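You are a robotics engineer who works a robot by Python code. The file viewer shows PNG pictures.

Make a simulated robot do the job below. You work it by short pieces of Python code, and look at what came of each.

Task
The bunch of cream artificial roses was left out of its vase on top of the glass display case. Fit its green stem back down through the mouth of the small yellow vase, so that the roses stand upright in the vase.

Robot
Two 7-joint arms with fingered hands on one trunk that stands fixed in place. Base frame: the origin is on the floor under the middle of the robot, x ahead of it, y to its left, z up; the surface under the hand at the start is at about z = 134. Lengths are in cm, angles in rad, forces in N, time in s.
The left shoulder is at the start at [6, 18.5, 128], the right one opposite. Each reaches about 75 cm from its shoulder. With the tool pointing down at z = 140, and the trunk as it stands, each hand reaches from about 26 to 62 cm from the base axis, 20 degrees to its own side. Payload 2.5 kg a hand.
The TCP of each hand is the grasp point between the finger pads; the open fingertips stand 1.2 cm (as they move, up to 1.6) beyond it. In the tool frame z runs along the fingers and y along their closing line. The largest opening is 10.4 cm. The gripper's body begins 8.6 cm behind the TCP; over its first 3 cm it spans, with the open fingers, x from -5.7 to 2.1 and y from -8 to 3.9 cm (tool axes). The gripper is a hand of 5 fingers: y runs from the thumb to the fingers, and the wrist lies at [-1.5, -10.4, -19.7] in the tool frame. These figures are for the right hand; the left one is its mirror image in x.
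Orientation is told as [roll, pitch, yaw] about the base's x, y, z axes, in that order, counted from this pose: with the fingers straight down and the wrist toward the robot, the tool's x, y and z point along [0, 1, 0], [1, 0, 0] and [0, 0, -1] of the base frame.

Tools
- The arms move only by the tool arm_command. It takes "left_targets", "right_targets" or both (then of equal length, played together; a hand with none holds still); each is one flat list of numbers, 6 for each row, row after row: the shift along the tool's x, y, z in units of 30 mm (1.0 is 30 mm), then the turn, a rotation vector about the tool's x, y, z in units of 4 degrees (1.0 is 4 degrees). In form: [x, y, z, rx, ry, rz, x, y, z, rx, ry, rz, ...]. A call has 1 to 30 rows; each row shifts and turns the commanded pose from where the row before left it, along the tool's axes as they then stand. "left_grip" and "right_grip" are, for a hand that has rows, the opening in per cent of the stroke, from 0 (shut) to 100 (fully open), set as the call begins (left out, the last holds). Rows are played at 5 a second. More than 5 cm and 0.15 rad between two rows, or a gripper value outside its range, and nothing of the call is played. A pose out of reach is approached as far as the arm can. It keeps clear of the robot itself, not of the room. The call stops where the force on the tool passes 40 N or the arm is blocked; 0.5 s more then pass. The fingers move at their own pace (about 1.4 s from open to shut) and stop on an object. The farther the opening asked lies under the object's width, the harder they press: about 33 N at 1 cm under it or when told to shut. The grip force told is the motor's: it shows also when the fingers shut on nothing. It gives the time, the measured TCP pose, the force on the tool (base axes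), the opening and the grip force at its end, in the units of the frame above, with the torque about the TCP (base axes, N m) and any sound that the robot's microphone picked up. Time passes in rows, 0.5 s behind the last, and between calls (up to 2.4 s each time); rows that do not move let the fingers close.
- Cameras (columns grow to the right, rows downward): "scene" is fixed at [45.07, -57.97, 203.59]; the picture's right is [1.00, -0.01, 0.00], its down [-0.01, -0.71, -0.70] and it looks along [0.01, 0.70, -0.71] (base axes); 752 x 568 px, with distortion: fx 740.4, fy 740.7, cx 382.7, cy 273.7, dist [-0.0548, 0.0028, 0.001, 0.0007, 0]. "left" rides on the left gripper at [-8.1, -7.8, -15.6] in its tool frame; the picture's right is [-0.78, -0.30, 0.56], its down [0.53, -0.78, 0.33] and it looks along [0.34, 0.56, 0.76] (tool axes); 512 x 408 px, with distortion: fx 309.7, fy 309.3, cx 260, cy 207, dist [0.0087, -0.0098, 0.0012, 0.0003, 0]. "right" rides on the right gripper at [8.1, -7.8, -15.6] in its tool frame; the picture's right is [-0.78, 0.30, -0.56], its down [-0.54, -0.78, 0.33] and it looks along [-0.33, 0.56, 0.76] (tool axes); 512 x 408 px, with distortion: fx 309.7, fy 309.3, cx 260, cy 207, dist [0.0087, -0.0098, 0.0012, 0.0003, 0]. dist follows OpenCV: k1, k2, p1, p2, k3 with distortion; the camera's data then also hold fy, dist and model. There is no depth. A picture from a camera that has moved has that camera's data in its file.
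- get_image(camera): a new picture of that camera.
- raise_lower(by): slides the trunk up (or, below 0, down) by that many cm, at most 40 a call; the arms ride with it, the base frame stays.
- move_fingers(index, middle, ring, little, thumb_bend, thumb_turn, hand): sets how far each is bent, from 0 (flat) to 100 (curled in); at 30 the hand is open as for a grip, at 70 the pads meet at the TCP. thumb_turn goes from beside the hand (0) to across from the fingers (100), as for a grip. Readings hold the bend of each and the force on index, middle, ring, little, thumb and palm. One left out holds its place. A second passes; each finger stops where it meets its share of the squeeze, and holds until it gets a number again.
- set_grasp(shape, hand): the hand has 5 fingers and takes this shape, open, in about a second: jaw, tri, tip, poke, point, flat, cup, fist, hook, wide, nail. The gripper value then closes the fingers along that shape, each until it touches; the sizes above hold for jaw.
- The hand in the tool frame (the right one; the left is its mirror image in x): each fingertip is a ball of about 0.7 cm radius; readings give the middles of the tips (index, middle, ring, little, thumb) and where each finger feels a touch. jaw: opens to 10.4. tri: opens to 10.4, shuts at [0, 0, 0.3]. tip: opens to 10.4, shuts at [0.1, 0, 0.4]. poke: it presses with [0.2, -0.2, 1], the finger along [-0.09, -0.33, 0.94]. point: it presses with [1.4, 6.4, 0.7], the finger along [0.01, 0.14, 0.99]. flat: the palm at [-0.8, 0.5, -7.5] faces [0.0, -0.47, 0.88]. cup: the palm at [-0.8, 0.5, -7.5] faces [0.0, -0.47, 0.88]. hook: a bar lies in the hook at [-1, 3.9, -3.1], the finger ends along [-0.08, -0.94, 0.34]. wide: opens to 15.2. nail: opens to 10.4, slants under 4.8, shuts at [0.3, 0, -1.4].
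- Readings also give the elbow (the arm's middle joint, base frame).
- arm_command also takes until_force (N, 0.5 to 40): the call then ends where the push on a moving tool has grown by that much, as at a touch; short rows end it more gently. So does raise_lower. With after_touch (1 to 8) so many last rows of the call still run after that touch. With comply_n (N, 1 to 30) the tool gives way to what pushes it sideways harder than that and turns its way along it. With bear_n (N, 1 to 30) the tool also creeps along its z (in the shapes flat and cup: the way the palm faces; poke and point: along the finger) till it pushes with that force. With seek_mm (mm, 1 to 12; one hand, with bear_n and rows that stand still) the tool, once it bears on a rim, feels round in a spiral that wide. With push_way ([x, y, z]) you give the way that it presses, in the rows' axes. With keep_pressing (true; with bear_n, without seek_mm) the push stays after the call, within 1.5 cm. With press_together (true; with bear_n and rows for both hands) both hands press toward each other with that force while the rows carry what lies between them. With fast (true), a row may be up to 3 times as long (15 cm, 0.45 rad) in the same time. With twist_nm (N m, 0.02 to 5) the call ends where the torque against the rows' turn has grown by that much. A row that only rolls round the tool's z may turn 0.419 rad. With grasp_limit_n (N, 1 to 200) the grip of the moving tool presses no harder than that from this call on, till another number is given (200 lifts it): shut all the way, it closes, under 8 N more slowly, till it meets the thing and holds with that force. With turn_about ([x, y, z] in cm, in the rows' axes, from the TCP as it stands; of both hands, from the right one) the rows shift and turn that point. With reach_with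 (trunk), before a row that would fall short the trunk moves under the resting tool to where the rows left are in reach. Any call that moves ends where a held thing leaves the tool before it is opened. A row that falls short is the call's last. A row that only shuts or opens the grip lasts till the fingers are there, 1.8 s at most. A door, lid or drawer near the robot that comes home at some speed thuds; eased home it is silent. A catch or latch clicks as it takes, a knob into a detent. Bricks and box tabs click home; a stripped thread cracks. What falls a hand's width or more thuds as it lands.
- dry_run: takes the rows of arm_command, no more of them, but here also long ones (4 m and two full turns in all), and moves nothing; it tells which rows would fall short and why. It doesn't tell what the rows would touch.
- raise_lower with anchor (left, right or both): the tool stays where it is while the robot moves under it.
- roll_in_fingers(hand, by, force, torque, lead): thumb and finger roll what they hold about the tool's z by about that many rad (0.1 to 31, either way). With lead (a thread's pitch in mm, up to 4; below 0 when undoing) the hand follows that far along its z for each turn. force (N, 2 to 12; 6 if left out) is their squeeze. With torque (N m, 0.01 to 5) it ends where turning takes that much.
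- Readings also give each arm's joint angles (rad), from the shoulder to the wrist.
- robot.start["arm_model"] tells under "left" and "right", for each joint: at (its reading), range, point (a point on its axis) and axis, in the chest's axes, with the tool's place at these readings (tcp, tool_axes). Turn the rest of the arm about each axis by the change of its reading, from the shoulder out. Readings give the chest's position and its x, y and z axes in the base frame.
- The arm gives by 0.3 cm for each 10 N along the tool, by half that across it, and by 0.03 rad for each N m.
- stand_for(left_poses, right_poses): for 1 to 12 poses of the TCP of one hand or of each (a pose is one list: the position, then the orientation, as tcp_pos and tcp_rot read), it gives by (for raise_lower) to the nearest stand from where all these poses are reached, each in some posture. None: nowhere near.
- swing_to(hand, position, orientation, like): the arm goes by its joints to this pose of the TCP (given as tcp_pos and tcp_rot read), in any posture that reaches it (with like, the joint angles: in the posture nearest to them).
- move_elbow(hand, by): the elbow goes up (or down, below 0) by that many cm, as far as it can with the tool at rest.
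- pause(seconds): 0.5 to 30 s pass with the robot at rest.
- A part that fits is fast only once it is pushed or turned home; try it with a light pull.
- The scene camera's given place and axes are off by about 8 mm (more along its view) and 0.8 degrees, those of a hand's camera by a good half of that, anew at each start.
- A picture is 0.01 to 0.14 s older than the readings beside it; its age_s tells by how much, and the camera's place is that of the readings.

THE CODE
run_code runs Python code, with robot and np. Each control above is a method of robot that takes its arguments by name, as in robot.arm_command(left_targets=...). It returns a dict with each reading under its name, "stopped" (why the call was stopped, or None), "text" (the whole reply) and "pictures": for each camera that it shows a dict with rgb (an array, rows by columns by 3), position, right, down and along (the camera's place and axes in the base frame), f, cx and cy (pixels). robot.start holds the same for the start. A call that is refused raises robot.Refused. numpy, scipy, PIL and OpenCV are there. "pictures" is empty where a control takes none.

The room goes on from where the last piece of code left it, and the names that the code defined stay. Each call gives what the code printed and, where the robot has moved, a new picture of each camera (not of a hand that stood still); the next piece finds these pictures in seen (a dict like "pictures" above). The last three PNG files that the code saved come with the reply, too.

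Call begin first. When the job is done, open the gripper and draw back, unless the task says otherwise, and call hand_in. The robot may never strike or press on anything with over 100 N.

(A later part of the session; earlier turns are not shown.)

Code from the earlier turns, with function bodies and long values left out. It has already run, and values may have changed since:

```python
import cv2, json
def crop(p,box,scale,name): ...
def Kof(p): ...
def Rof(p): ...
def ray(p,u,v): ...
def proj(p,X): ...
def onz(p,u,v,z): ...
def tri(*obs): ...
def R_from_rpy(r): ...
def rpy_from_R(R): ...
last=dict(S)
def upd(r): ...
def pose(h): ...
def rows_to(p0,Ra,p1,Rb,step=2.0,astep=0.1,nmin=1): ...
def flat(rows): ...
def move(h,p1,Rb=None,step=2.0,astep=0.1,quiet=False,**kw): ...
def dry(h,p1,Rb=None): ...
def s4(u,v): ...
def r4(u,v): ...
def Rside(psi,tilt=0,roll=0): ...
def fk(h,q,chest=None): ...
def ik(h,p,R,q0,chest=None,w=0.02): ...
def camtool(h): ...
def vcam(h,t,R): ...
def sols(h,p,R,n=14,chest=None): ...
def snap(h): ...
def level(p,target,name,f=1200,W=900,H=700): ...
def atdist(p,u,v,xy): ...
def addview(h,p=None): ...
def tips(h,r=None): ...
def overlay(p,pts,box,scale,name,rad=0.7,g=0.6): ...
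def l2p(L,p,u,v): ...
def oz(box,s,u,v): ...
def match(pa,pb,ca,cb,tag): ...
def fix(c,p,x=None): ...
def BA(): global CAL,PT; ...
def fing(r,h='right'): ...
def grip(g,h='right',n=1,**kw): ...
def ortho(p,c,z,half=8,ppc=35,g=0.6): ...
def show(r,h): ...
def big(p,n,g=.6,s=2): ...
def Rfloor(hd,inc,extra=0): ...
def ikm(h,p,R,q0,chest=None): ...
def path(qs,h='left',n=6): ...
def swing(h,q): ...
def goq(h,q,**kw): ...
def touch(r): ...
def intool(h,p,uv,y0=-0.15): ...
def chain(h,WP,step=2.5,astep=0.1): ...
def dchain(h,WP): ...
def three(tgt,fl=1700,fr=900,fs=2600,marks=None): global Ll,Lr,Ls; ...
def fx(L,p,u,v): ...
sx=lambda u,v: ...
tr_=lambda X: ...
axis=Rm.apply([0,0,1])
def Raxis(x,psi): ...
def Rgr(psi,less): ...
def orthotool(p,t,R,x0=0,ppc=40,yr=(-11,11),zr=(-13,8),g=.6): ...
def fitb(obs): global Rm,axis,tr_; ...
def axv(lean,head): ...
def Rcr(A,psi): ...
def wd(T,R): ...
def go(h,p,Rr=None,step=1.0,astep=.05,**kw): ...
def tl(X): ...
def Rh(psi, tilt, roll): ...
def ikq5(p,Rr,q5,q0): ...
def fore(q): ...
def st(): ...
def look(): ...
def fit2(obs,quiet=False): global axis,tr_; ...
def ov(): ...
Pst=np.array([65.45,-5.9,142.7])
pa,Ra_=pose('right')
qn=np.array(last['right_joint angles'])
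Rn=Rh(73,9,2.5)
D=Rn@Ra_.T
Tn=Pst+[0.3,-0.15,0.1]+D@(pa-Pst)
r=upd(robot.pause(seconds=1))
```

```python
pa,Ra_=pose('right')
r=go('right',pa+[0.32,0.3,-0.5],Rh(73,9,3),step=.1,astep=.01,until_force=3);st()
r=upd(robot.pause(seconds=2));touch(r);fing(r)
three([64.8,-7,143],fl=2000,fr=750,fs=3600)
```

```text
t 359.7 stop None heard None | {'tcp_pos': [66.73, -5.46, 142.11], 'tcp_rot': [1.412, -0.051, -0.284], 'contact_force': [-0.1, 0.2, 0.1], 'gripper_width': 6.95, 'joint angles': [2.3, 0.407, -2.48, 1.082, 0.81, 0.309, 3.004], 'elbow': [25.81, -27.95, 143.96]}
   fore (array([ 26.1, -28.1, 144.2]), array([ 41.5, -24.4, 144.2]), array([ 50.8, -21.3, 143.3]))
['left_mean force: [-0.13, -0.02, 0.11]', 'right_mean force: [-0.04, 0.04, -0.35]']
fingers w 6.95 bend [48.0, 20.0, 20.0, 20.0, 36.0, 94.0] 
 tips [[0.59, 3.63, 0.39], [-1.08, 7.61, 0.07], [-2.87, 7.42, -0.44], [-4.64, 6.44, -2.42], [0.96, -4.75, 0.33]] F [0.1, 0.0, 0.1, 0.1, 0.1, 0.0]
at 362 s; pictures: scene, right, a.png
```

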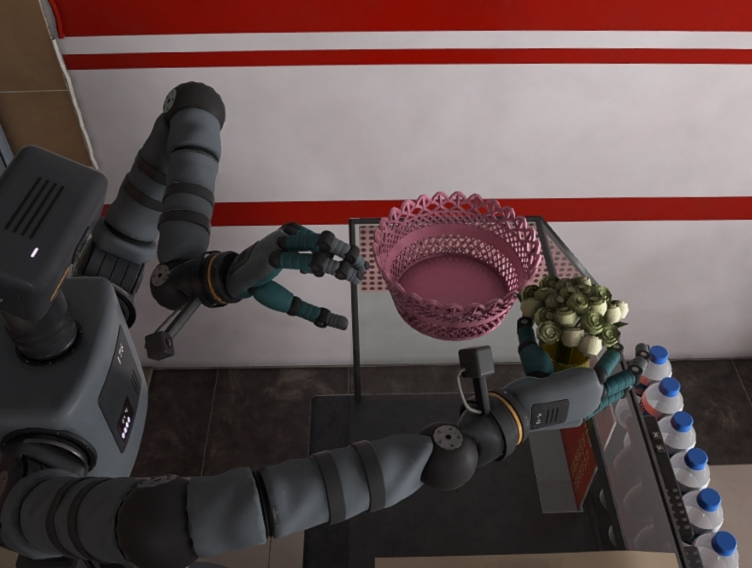

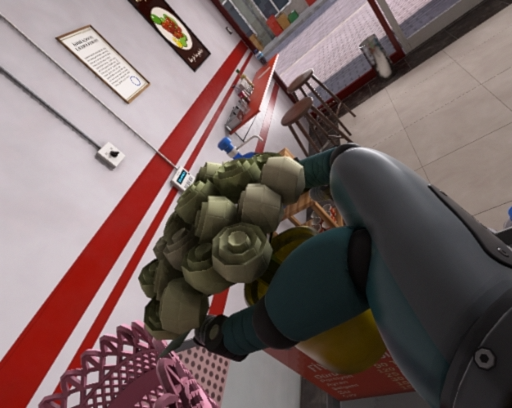

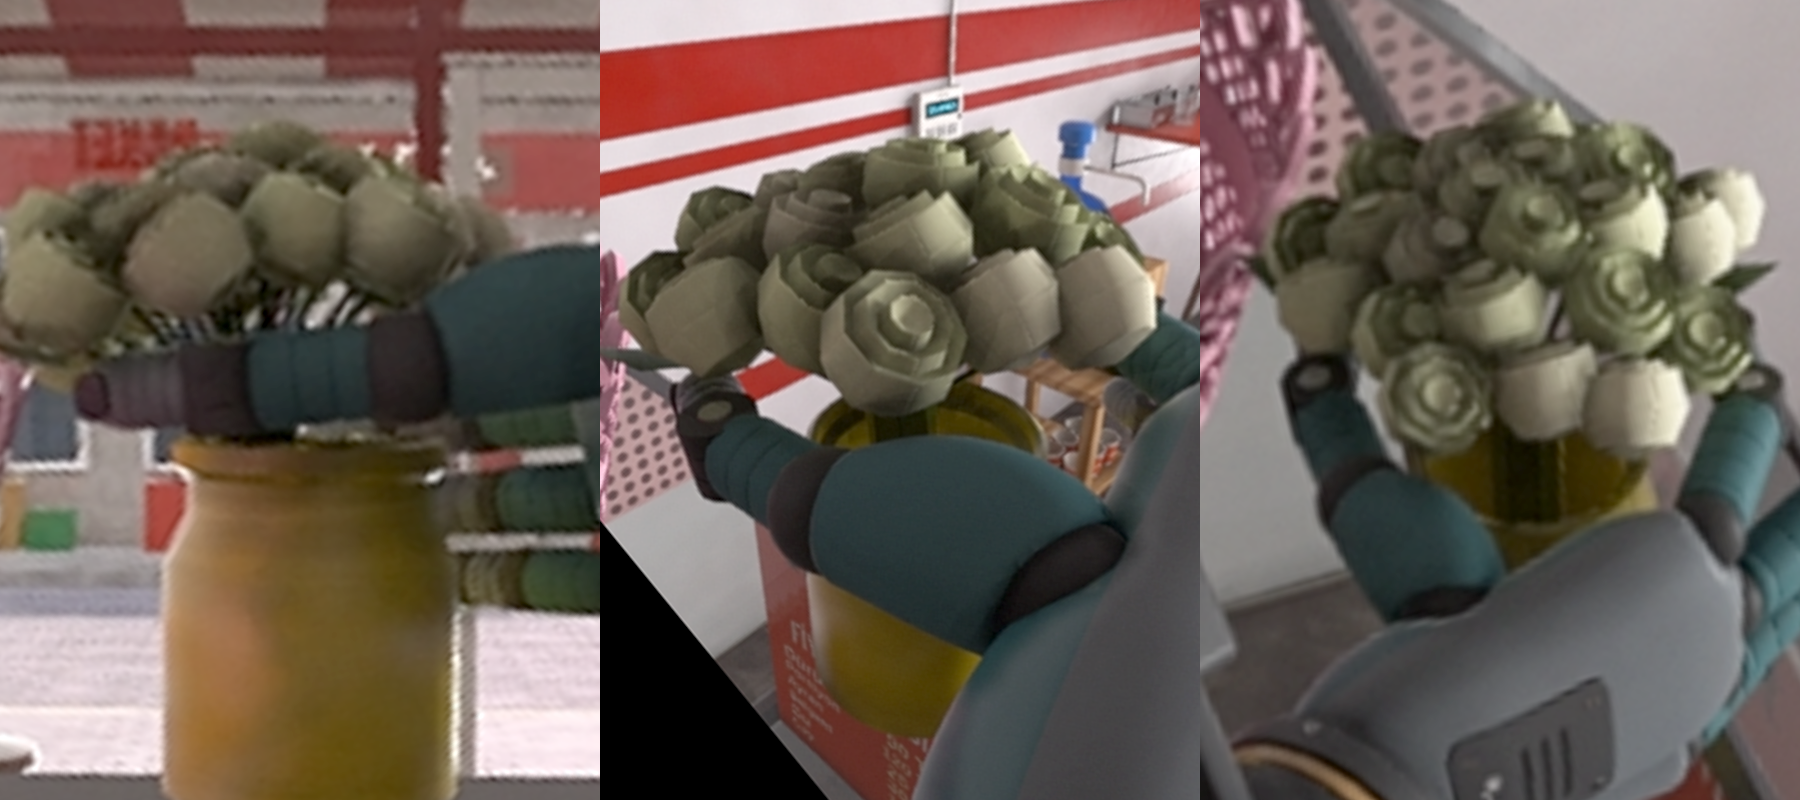

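```python
pa,Ra_=pose('right')
r=go('right',pa+[0.0,0.05,-0.4],Ra_,step=.06,astep=.01,until_force=3);st()
r=upd(robot.pause(seconds=2));touch(r);fing(r)
three([64.8,-7,143],fl=2000,fr=750,fs=3600)
```

```text
t 363.3 stop None heard None | {'tcp_pos': [66.65, -5.32, 141.85], 'tcp_rot': [1.412, -0.051, -0.283], 'contact_force': [-0.4, 0.3, -0.2], 'gripper_width': 6.95, 'joint angles': [2.295, 0.415, -2.464, 1.098, 0.812, 0.297, 2.986], 'elbow': [26.05, -28.36, 144.26]}
   fore (array([ 26.1, -28.2, 144. ]), array([ 41.5, -24.3, 144. ]), array([ 50.7, -21.1, 143.1]))
['left_mean force: [-0.22, -0.09, 0.1]', 'right_mean force: [-0.08, 0.05, 0.0]']
fingers w 6.95 bend [48.0, 20.0, 20.0, 20.0, 36.0, 94.0] 
 tips [[0.59, 3.63, 0.39], [-1.08, 7.61, 0.07], [-2.87, 7.42, -0.44], [-4.64, 6.44, -2.42], [0.96, -4.75, 0.33]] F [0.1, 0.0, 0.1, 0.0, 0.0, 0.0]
at 365 s; pictures: scene, right, a.png
```

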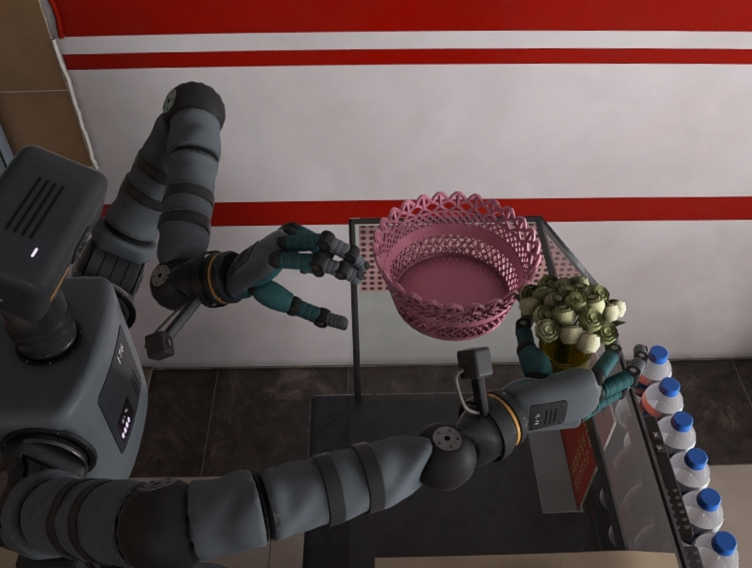

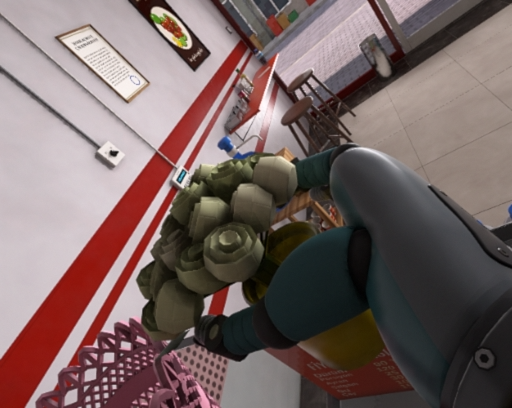

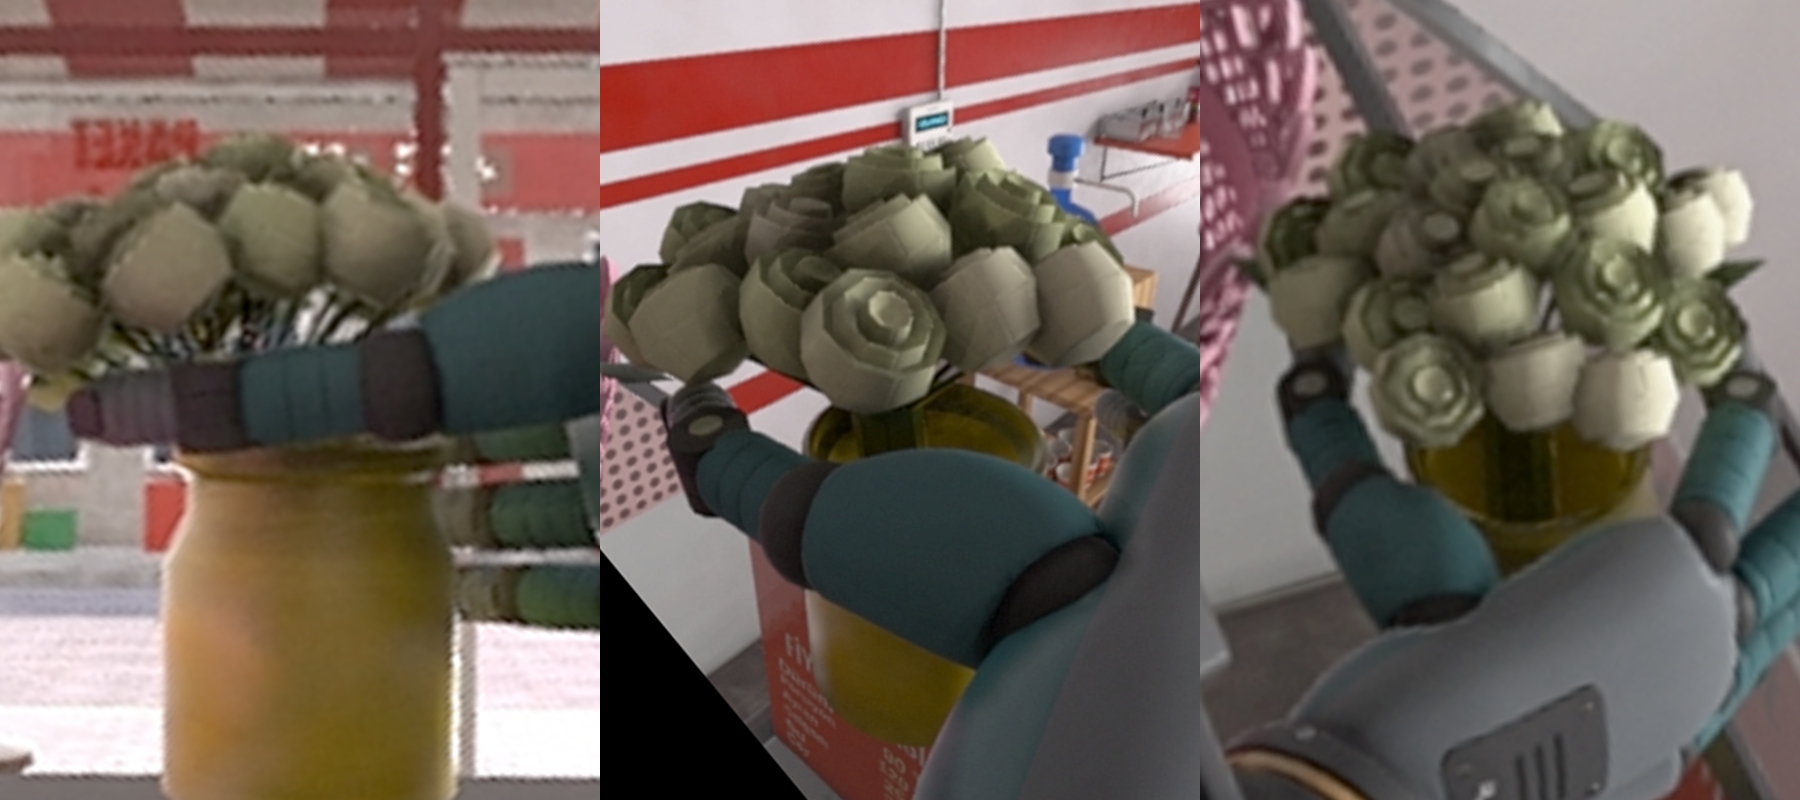

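```python
fit2(dict(a=[(Ll,42,312)],b=[(Lr,90,320),(Ls,117,300),(Ll,167,265)],c=[(Lr,195,305),(Ll,272,237),(Ls,188,322)],d=[(Lr,272,338),(Ls,228,390),(Ll,380,240)],e=[(Lr,385,307),(Ls,335,382)],f=[(Lr,483,303),(Ls,425,395)],g=[(Ls,495,333)],h=[(Ls,492,233)]))
prev=[Ll['rgb'].copy(),Ls['rgb'].copy()]
pa,Ra_=pose('right')
r=go('right',pa+[0.0,0.0,-0.35],Ra_,step=.06,astep=.01,until_force=3);st()
r=upd(robot.pause(seconds=5));touch(r);fing(r)
three([64.8,-7,143],fl=2000,fr=750,fs=3600)
```

```text
rms 0.12 lean 9.2 toward 76.0 top [ 65.66  -5.63 142.18] bot [ 65.31  -6.74 134.9 ]
t 366.9 stop None heard None | {'tcp_pos': [66.86, -5.31, 141.34], 'tcp_rot': [1.412, -0.052, -0.285], 'contact_force': [1.2, -0.7, -0.4], 'gripper_width': 6.95, 'joint angles': [2.279, 0.422, -2.45, 1.1, 0.812, 0.29, 2.969], 'elbow': [26.25, -28.13, 143.92]}
   fore (array([ 26.3, -28.4, 143.7]), array([ 41.5, -24.5, 143.5]), array([ 50.8, -21.2, 142.5]))
['left_mean force: [0.03, 0.15, 0.0]', 'right_mean force: [-0.09, -0.05, 0.05]']
fingers w 6.95 bend [48.0, 20.0, 20.0, 20.0, 36.0, 94.0] 
 tips [[0.59, 3.63, 0.39], [-1.08, 7.61, 0.07], [-2.87, 7.42, -0.44], [-4.64, 6.44, -2.42], [0.96, -4.75, 0.33]] F [0.0, 0.0, 0.0, 0.0, 0.0, 0.0]
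at 372 s; pictures: scene, right, a.png
```

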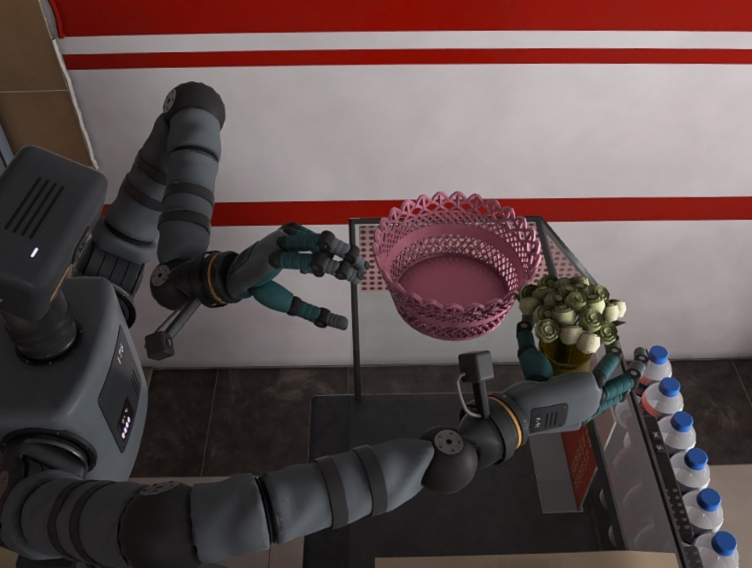

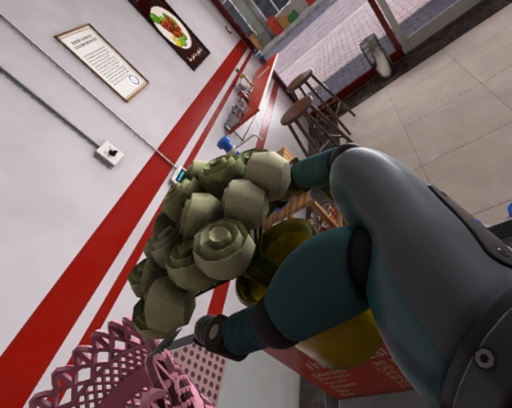

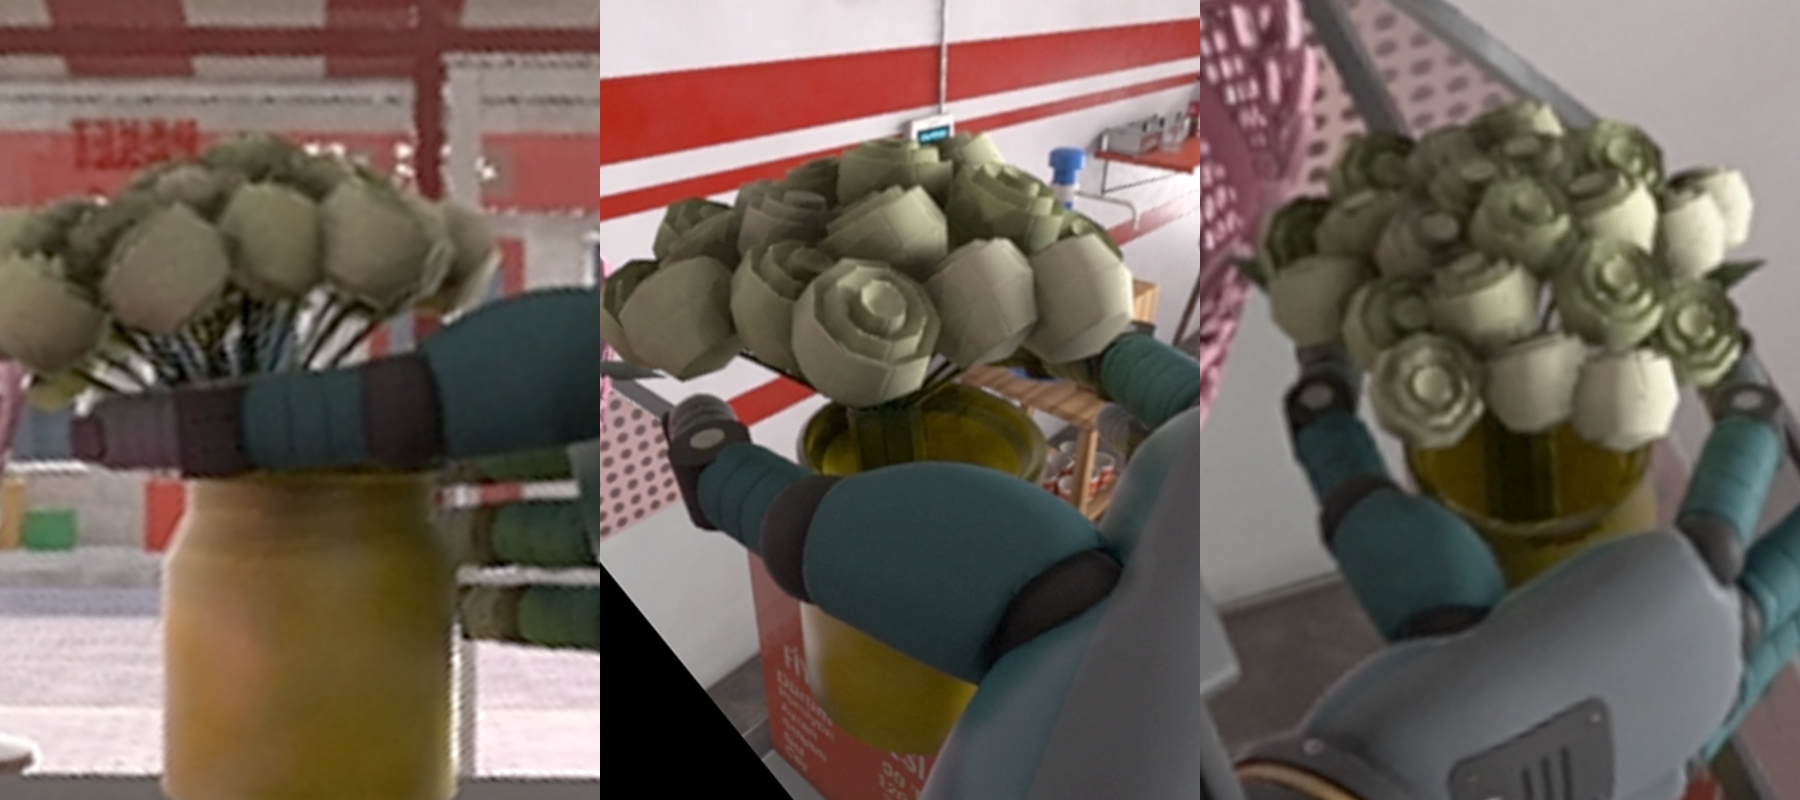

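```python
r=upd(robot.move_fingers(hand='right',thumb_bend=28,index=36));fing(r)
r=upd(robot.move_fingers(hand='right',thumb_turn=98,thumb_bend=22,index=26));fing(r)
print(tips('right').round(1))
three([64.8,-7,143],fl=2000,fr=750,fs=3600)
```

```text
fingers w 9.86 bend [36.0, 20.0, 20.0, 20.0, 22.0, 91.0] 
 tips [[0.62, 5.1, 0.37], [-1.08, 7.61, 0.07], [-2.87, 7.42, -0.44], [-4.64, 6.44, -2.42], [1.14, -6.3, 0.09]] F [0.0, 0.0, 0.1, 0.0, 0.1, 0.0]
fingers w 11.32 bend [28.0, 20.0, 20.0, 20.0, 20.0, 95.0] 
 tips [[0.71, 6.11, 0.21], [-1.08, 7.61, 0.07], [-2.87, 7.42, -0.44], [-4.64, 6.44, -2.42], [0.5, -6.66, -0.08]] F [0.1, 0.0, 0.0, 0.0, 0.0, 0.0]
[[ 72.8  -6.7 142.3]
 [ 74.2  -7.6 140.7]
 [ 73.9  -8.3 139. ]
 [ 72.4 -10.2 137.5]
 [ 60.5  -3.4 141.5]]
at 374 s; pictures: scene, right, a.png
```

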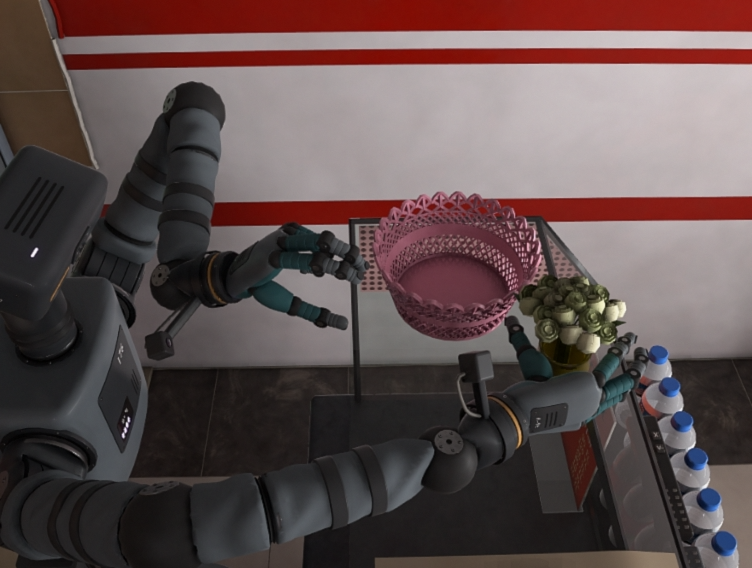

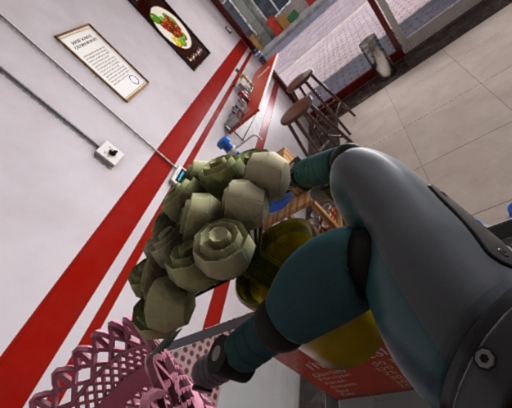

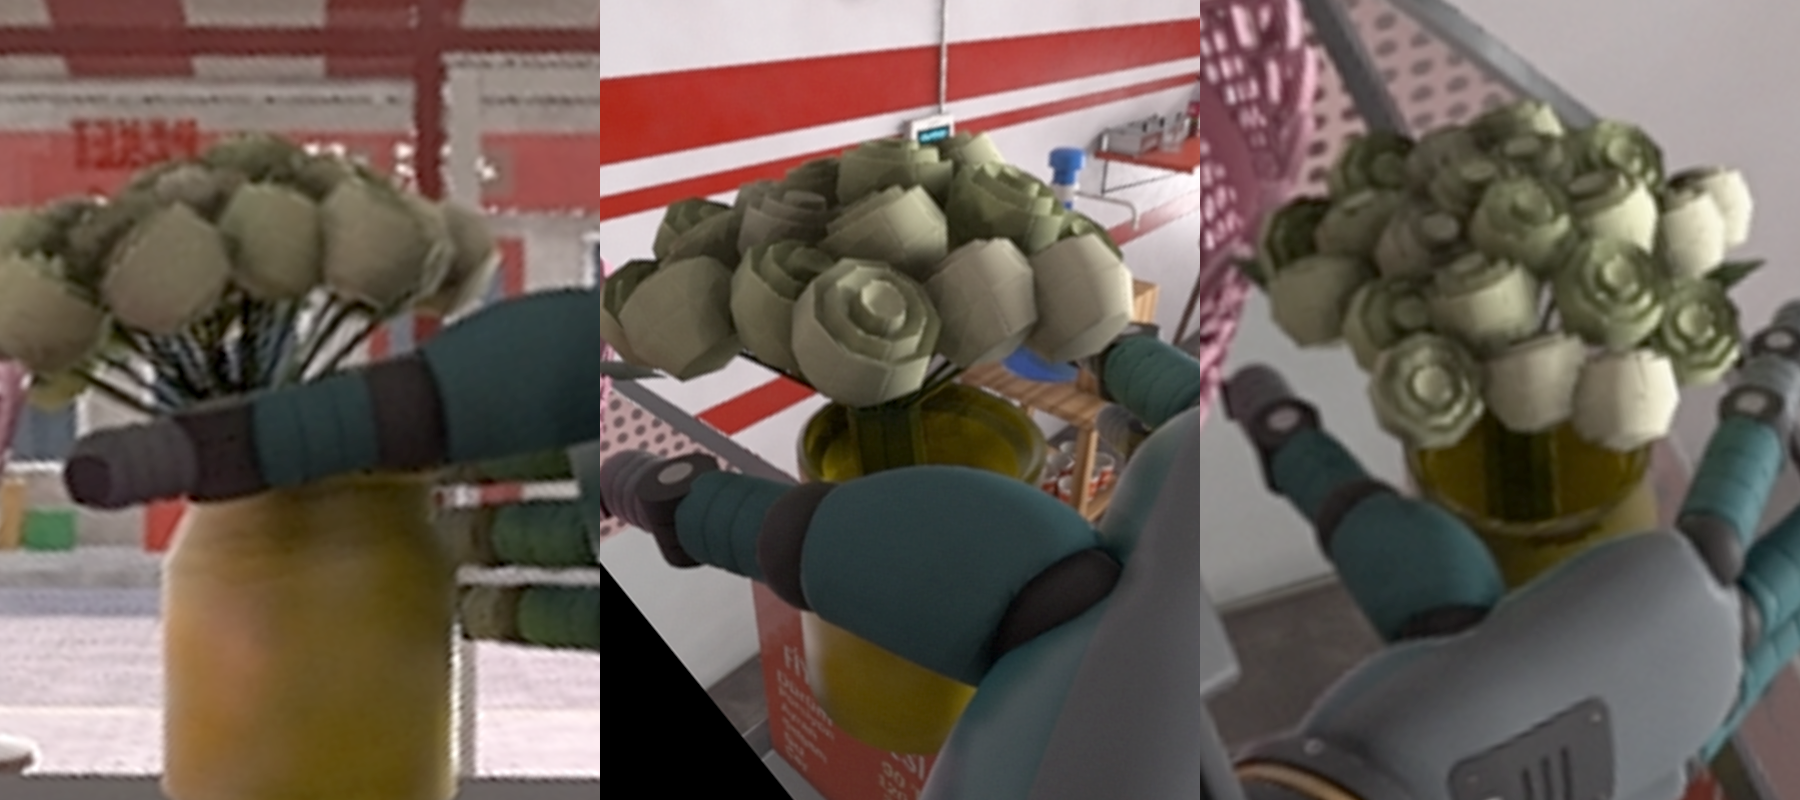

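```python
pa,Ra_=pose('right')
dv=np.array([np.cos(np.radians(249)),np.sin(np.radians(249)),0])
W1=(pa+dv*2.5+[0,0,-.1],Rh(73,8,5));W2=(pa+dv*6+[0,0,0],Rh(71,9,7));W3=(pa+dv*10+[0,0,1.0],Rh(67,10,9))
print(dchain('right',[W1,W2,W3]))
qn=np.array(last['right_joint angles'])
for T_,R_ in(W1,W2,W3):
    q,e=ikq5(T_,R_,.85,qn);print(T_.round(1),q.round(2),round(e,2),fore(q))
r=go('right',*W1,step=.3,astep=.01,until_force=3);st()
r=go('right',*W2,step=.4,astep=.01,until_force=3);st()
three([64.8,-7,143],fl=1600,fr=650,fs=2800)
```

```text
(3, 'every row is in reach')
[ 66.   -7.6 141.2] [ 2.27  0.51 -2.41  1.14  0.85  0.3   2.84] 0.0 (array([ 25.8, -30.5, 142.9]), array([ 41.5, -26.7, 142.5]), array([ 50.3, -23.6, 141.6]), array([ 54.8, -20.4, 141.3]))
[ 64.7 -10.9 141.3] [ 2.33  0.61 -2.44  1.24  0.85  0.28  2.76] 0.0 (array([ 23.9, -32.9, 143.1]), array([ 41.5, -28.8, 142.5]), array([ 48.6, -26.4, 141.7]), array([ 53.1, -23.3, 141.4]))
[ 63.3 -14.6 142.3] [ 2.44  0.7  -2.51  1.33  0.85  0.24  2.72] 0.0 (array([ 21.3, -35. , 143.8]), array([ 41.5, -30.5, 143.1]), array([ 46.2, -29.1, 142.7]), array([ 50.9, -26.3, 142.4]))
t 376.0 stop None heard None | {'tcp_pos': [65.91, -7.53, 141.29], 'tcp_rot': [1.426, -0.085, -0.284], 'contact_force': [-1.2, 0.4, 0.1], 'gripper_width': 11.22, 'joint angles': [2.271, 0.527, -2.386, 1.169, 0.801, 0.272, 2.864], 'elbow': [25.32, -30.82, 142.78]}
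   fore (array([ 25.5, -30.9, 142.9]), array([ 41.5, -26.6, 142.6]), array([ 49.9, -23.4, 141.8]))
t 378.3 stop None heard None | {'tcp_pos': [64.67, -10.98, 141.36], 'tcp_rot': [1.423, -0.118, -0.308], 'contact_force': [0.7, 0.1, 0.2], 'gripper_width': 11.26, 'joint angles': [2.309, 0.641, -2.384, 1.258, 0.775, 0.255, 2.803], 'elbow': [23.59, -33.25, 142.6]}
   fore (array([ 23.8, -33.6, 142.5]), array([ 41.5, -28.9, 142.2]), array([ 48.3, -26.4, 141.6]))
at 378 s; pictures: scene, right, a.png
```

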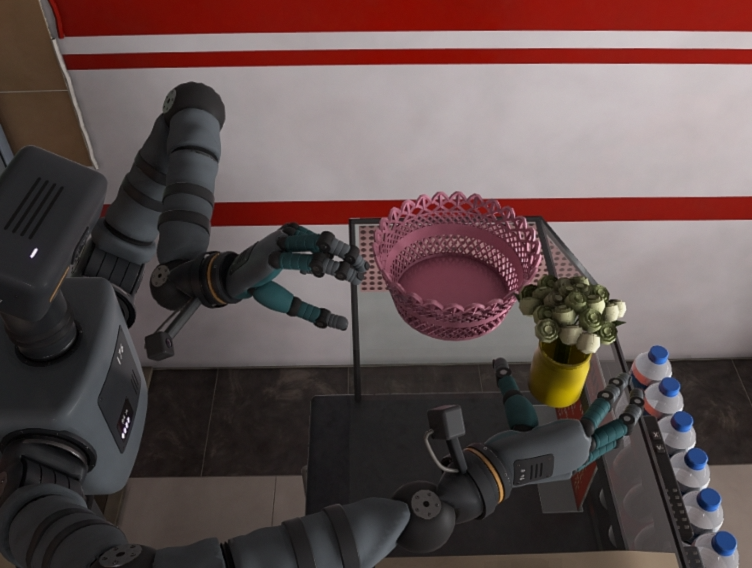

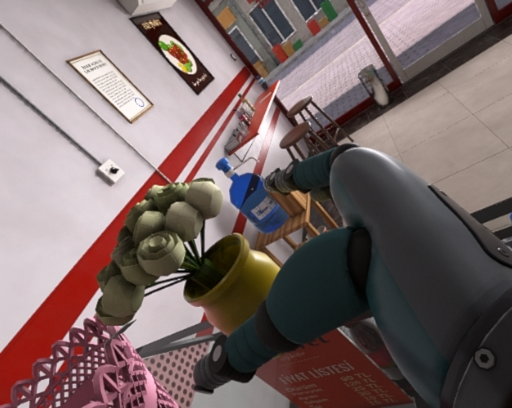

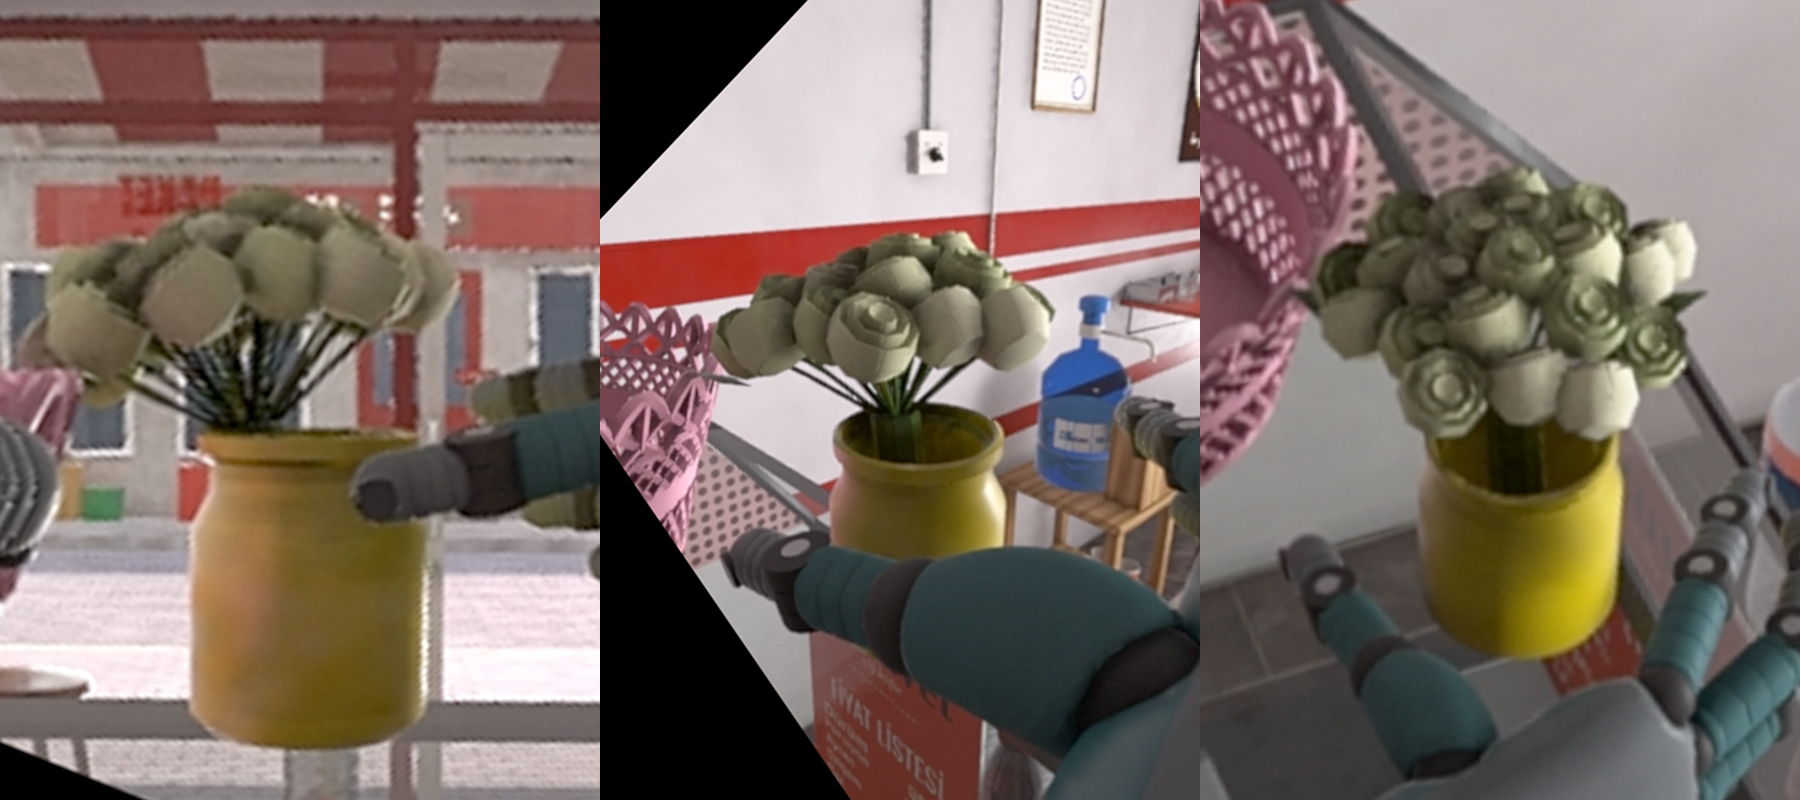

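```python
W3=(np.array([63.0,-14.5,143.8]),Rh(66,9,9));W4=(np.array([59.5,-19,149]),Rh(58,10,10));W5=(np.array([55,-24,154]),Rh(50,12,12))
print(dchain('right',[W3,W4,W5]))
r=go('right',*W3,step=.6,astep=.02,until_force=4);st()
r=go('right',*W4,step=1,astep=.03,until_force=6);st()
r=go('right',*W5,step=1,astep=.03,until_force=6);st()
three([64.8,-7,143],fl=1600,fr=900,fs=2800);prev=[Ll['rgb'].copy(),Lr['rgb'].copy(),Ls['rgb'].copy()]
r=upd(robot.pause(seconds=30));print(r.get('heard'))
r=upd(robot.pause(seconds=30));print(r.get('heard'))
three([64.8,-7,143],fl=1600,fr=900,fs=2800)
for a_,L in zip(prev,(Ll,Lr,Ls)):
    g0=cv2.cvtColor(a_,cv2.COLOR_RGB2GRAY);g1=cv2.cvtColor(L['rgb'],cv2.COLOR_RGB2GRAY)
    fl=cv2.calcOpticalFlowFarneback(g0,g1,None,.5,3,41,3,7,1.5,0);print(np.median(fl[250:350,200:400].reshape(-1,2),0))
```

```text
(4, 'right hand would fall short: row 2, 3, 4 (row 2: joint 3, 7 at its end (1 is at the shoulder); short by 3.1 cm and 0.052 rad; another posture of the a')
t 380.6 stop None heard None | {'tcp_pos': [63.08, -14.36, 143.66], 'tcp_rot': [1.406, -0.162, -0.396], 'contact_force': [-0.3, 0.1, -0.1], 'gripper_width': 11.3, 'joint angles': [2.459, 0.716, -2.461, 1.365, 0.749, 0.176, 2.81], 'elbow': [20.76, -35.21, 143.94]}
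   fore (array([ 20.7, -35.3, 144. ]), array([ 41.5, -29.7, 144.2]), array([ 45.3, -28.4, 144. ]))
Traceback (most recent call last):
  File "code135", line 4, in <module>
    r=go('right',*W4,step=1,astep=.03,until_force=6);st()
  File "code107", line 4, in go
    if 'every row is in reach' not in d: raise Exception(d)
                                         ^^^^^^^^^^^^^^^^^^
Exception: right hand would fall short: row 1 (row 1: joint 3, 7 at its end (1 is at the shoulder); short by 3.8 cm and 0.07 rad; another posture of the arm reac
at 381 s; pictures: scene, right
```

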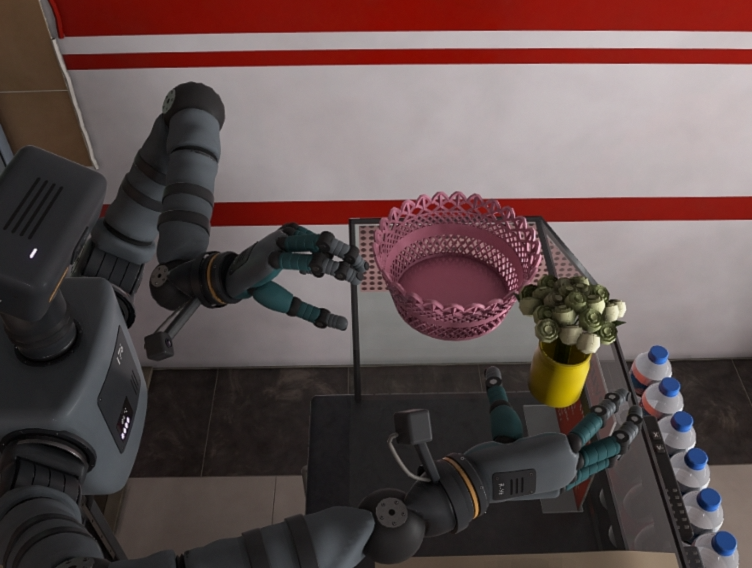

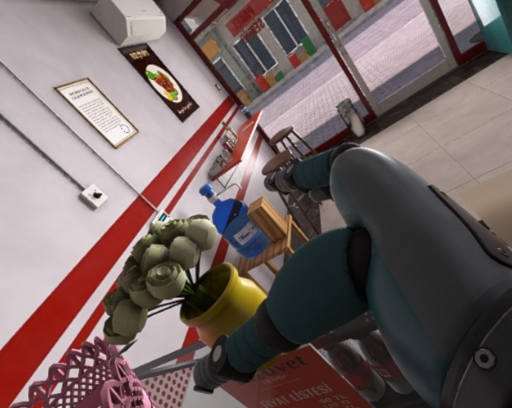

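```python
for T_ in([59.5,-19,149],[55,-24,154]):
    for psi,tilt,roll in((62,12,25),(58,15,30),(50,15,35),(62,10,40),(45,10,25),(40,15,40)):
        R_=Rh(psi,tilt,roll);print(T_,psi,tilt,roll,wd(np.array(T_),R_),dchain('right',[(np.array(T_,float),R_)])[1][:70])
```

```text
[59.5, -19, 149] 62 12 25 (array([ 42. , -32.9, 147.4]), 43.1) every row is in reach
[59.5, -19, 149] 58 15 30 (array([ 41.4, -32.2, 147.8]), 42.5) every row is in reach
[59.5, -19, 149] 50 15 35 (array([ 40.1, -30. , 147.1]), 40.5) every row is in reach
[59.5, -19, 149] 62 10 40 (array([ 43.5, -34. , 144.6]), 43.6) every row is in reach
[59.5, -19, 149] 45 10 25 (array([ 38.8, -27.1, 146.7]), 38.4) every row is in reach
[59.5, -19, 149] 40 15 40 (array([ 38.8, -27.1, 146.5]), 38.3) every row is in reach
[55, -24, 154] 62 12 25 (array([ 37.5, -37.9, 152.4]), 44.0) right hand would fall short: row 3 (row 3: joint 3, 7 at its end (1 is
[55, -24, 154] 58 15 30 (array([ 36.9, -37.2, 152.8]), 43.4) right hand would fall short: row 3 (row 3: joint 3, 7 at its end (1 is
[55, -24, 154] 50 15 35 (array([ 35.6, -35. , 152.1]), 41.2) right hand would fall short: row 2, 3 (row 2: joint 3, 7 at its end (1
[55, -24, 154] 62 10 40 (array([ 39. , -39. , 149.6]), 44.1) every row is in reach
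[55, -24, 154] 45 10 25 (array([ 34.3, -32.1, 151.7]), 38.9) right hand would fall short: row 2 (row 2: joint 3, 7 at its end (1 is
[55, -24, 154] 40 15 40 (array([ 34.3, -32.1, 151.5]), 38.8) every row is in reach
at 381 s; pictures: scene
```

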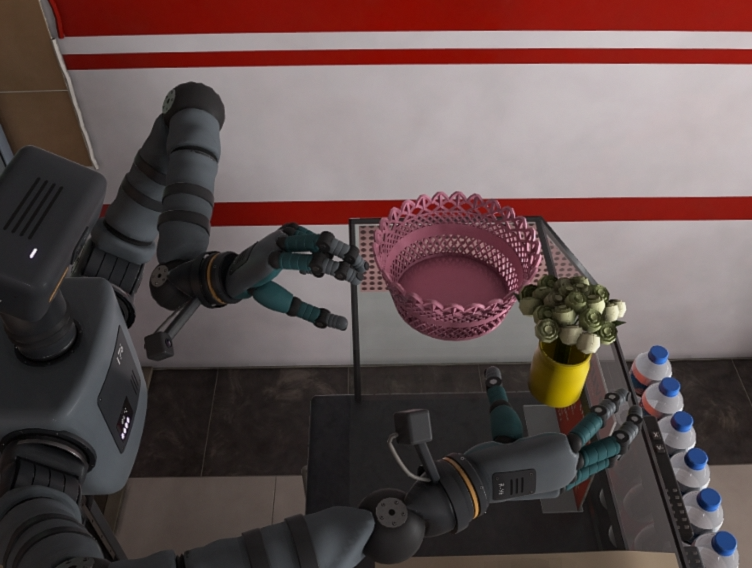

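```python
r=go('right',[59.5,-19,149],Rh(58,15,30),step=1,astep=.04,until_force=6);st()
r=go('right',[55,-23,153],Rh(42,15,40),step=1,astep=.04,until_force=6);st()
three([64.8,-7,143],fl=1600,fr=1100,fs=2800);prev=[Ll['rgb'].copy(),Lr['rgb'].copy(),Ls['rgb'].copy()]
r=upd(robot.pause(seconds=30));print(r.get('heard'))
r=upd(robot.pause(seconds=30));print(r.get('heard'))
three([64.8,-7,143],fl=1600,fr=1100,fs=2800)
for a_,L in zip(prev,(Ll,Lr,Ls)):
    g0=cv2.cvtColor(a_,cv2.COLOR_RGB2GRAY);g1=cv2.cvtColor(L['rgb'],cv2.COLOR_RGB2GRAY)
    fl=cv2.calcOpticalFlowFarneback(g0,g1,None,.5,3,41,3,7,1.5,0);print(np.median(fl[250:350,200:400].reshape(-1,2),0))
```

```text
t 384.9 stop None heard None | {'tcp_pos': [59.54, -19.21, 149.12], 'tcp_rot': [1.28, -0.5, -0.415], 'contact_force': [-0.8, 0.9, 0.4], 'gripper_width': 11.42, 'joint angles': [2.648, 0.843, -2.498, 1.433, 0.586, 0.161, 2.62], 'elbow': [16.38, -38.13, 144.29]}
   fore (array([ 16.4, -38. , 144.3]), array([ 41.5, -32. , 147.9]), array([ 41. , -32.1, 147.9]))
Traceback (most recent call last):
  File "code137", line 2, in <module>
    r=go('right',[55,-23,153],Rh(42,15,40),step=1,astep=.04,until_force=6);st()
  File "code107", line 4, in go
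    if 'every row is in reach' not in d: raise Exception(d)
                                         ^^^^^^^^^^^^^^^^^^
Exception: right hand would fall short: row 1 (row 1: joint 3, 7 at its end (1 is at the shoulder); short by 3.3 cm and 0.14 rad; another posture of the arm reac
at 385 s; pictures: scene, right
```

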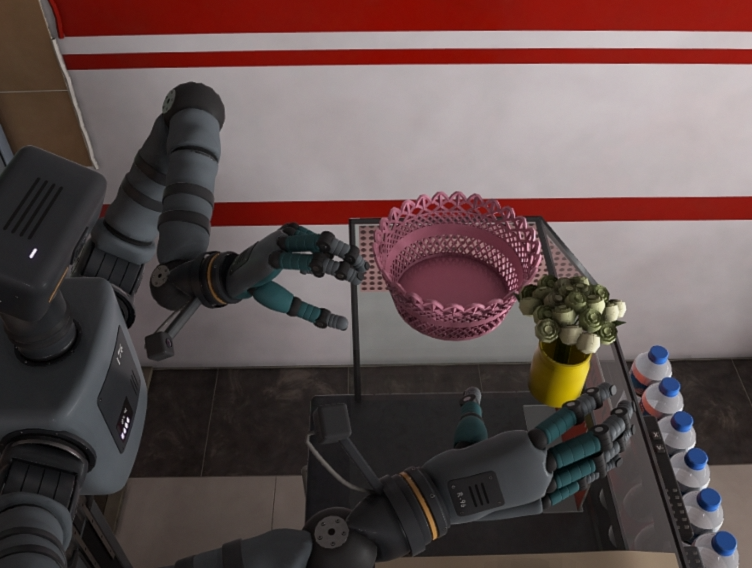

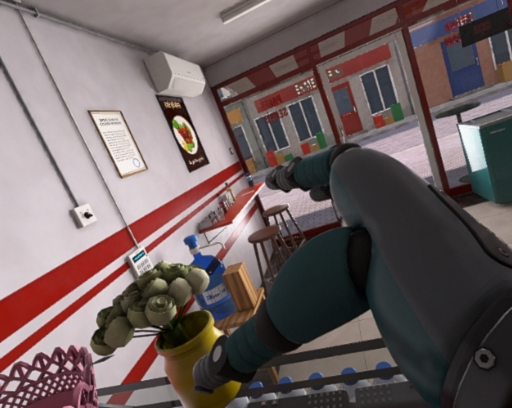

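```python
three([64.8,-7,143],fl=1600,fr=1000,fs=2800);prev=[Ll['rgb'].copy(),Lr['rgb'].copy(),Ls['rgb'].copy()]
r=upd(robot.pause(seconds=30));print(r.get('heard'))
r=upd(robot.pause(seconds=30));print(r.get('heard'))
three([64.8,-7,143],fl=1600,fr=1000,fs=2800)
for a_,L in zip(prev,(Ll,Lr,Ls)):
    g0=cv2.cvtColor(a_,cv2.COLOR_RGB2GRAY);g1=cv2.cvtColor(L['rgb'],cv2.COLOR_RGB2GRAY)
    fl=cv2.calcOpticalFlowFarneback(g0,g1,None,.5,3,41,3,7,1.5,0);print(np.median(fl[250:350,200:400].reshape(-1,2),0))
for T_ in([54,-23,151],[52,-22,152]):
    for psi,tilt,roll in((62,10,45),(58,15,55),(65,15,60),(55,10,50)):
        R_=Rh(psi,tilt,roll);print(T_,psi,tilt,roll,wd(np.array(T_),R_),dchain('right',[(np.array(T_,float),R_)])[1][:70])
```

```text
None
None
[ 3.790799e-03 -4.521985e+00]
[ 2.251977   -0.03900415]
[-0.00433371 -0.00394627]
[54, -23, 151] 62 10 45 (array([ 38.6, -38.4, 146.1]), 42.0) every row is in reach
[54, -23, 151] 58 15 55 (array([ 38.6, -38.7, 147. ]), 42.4) every row is in reach
[54, -23, 151] 65 15 60 (array([ 41.3, -40.9, 146.6]), 45.5) every row is in reach
[54, -23, 151] 55 10 50 (array([ 37.4, -37. , 145.6]), 40.1) every row is in reach
[52, -22, 152] 62 10 45 (array([ 36.6, -37.4, 147.1]), 40.4) every row is in reach
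[52, -22, 152] 58 15 55 (array([ 36.6, -37.7, 148. ]), 40.9) every row is in reach
[52, -22, 152] 65 15 60 (array([ 39.3, -39.9, 147.6]), 43.9) every row is in reach
[52, -22, 152] 55 10 50 (array([ 35.4, -36. , 146.6]), 38.6) every row is in reach
at 445 s; pictures: scene, a.png
```

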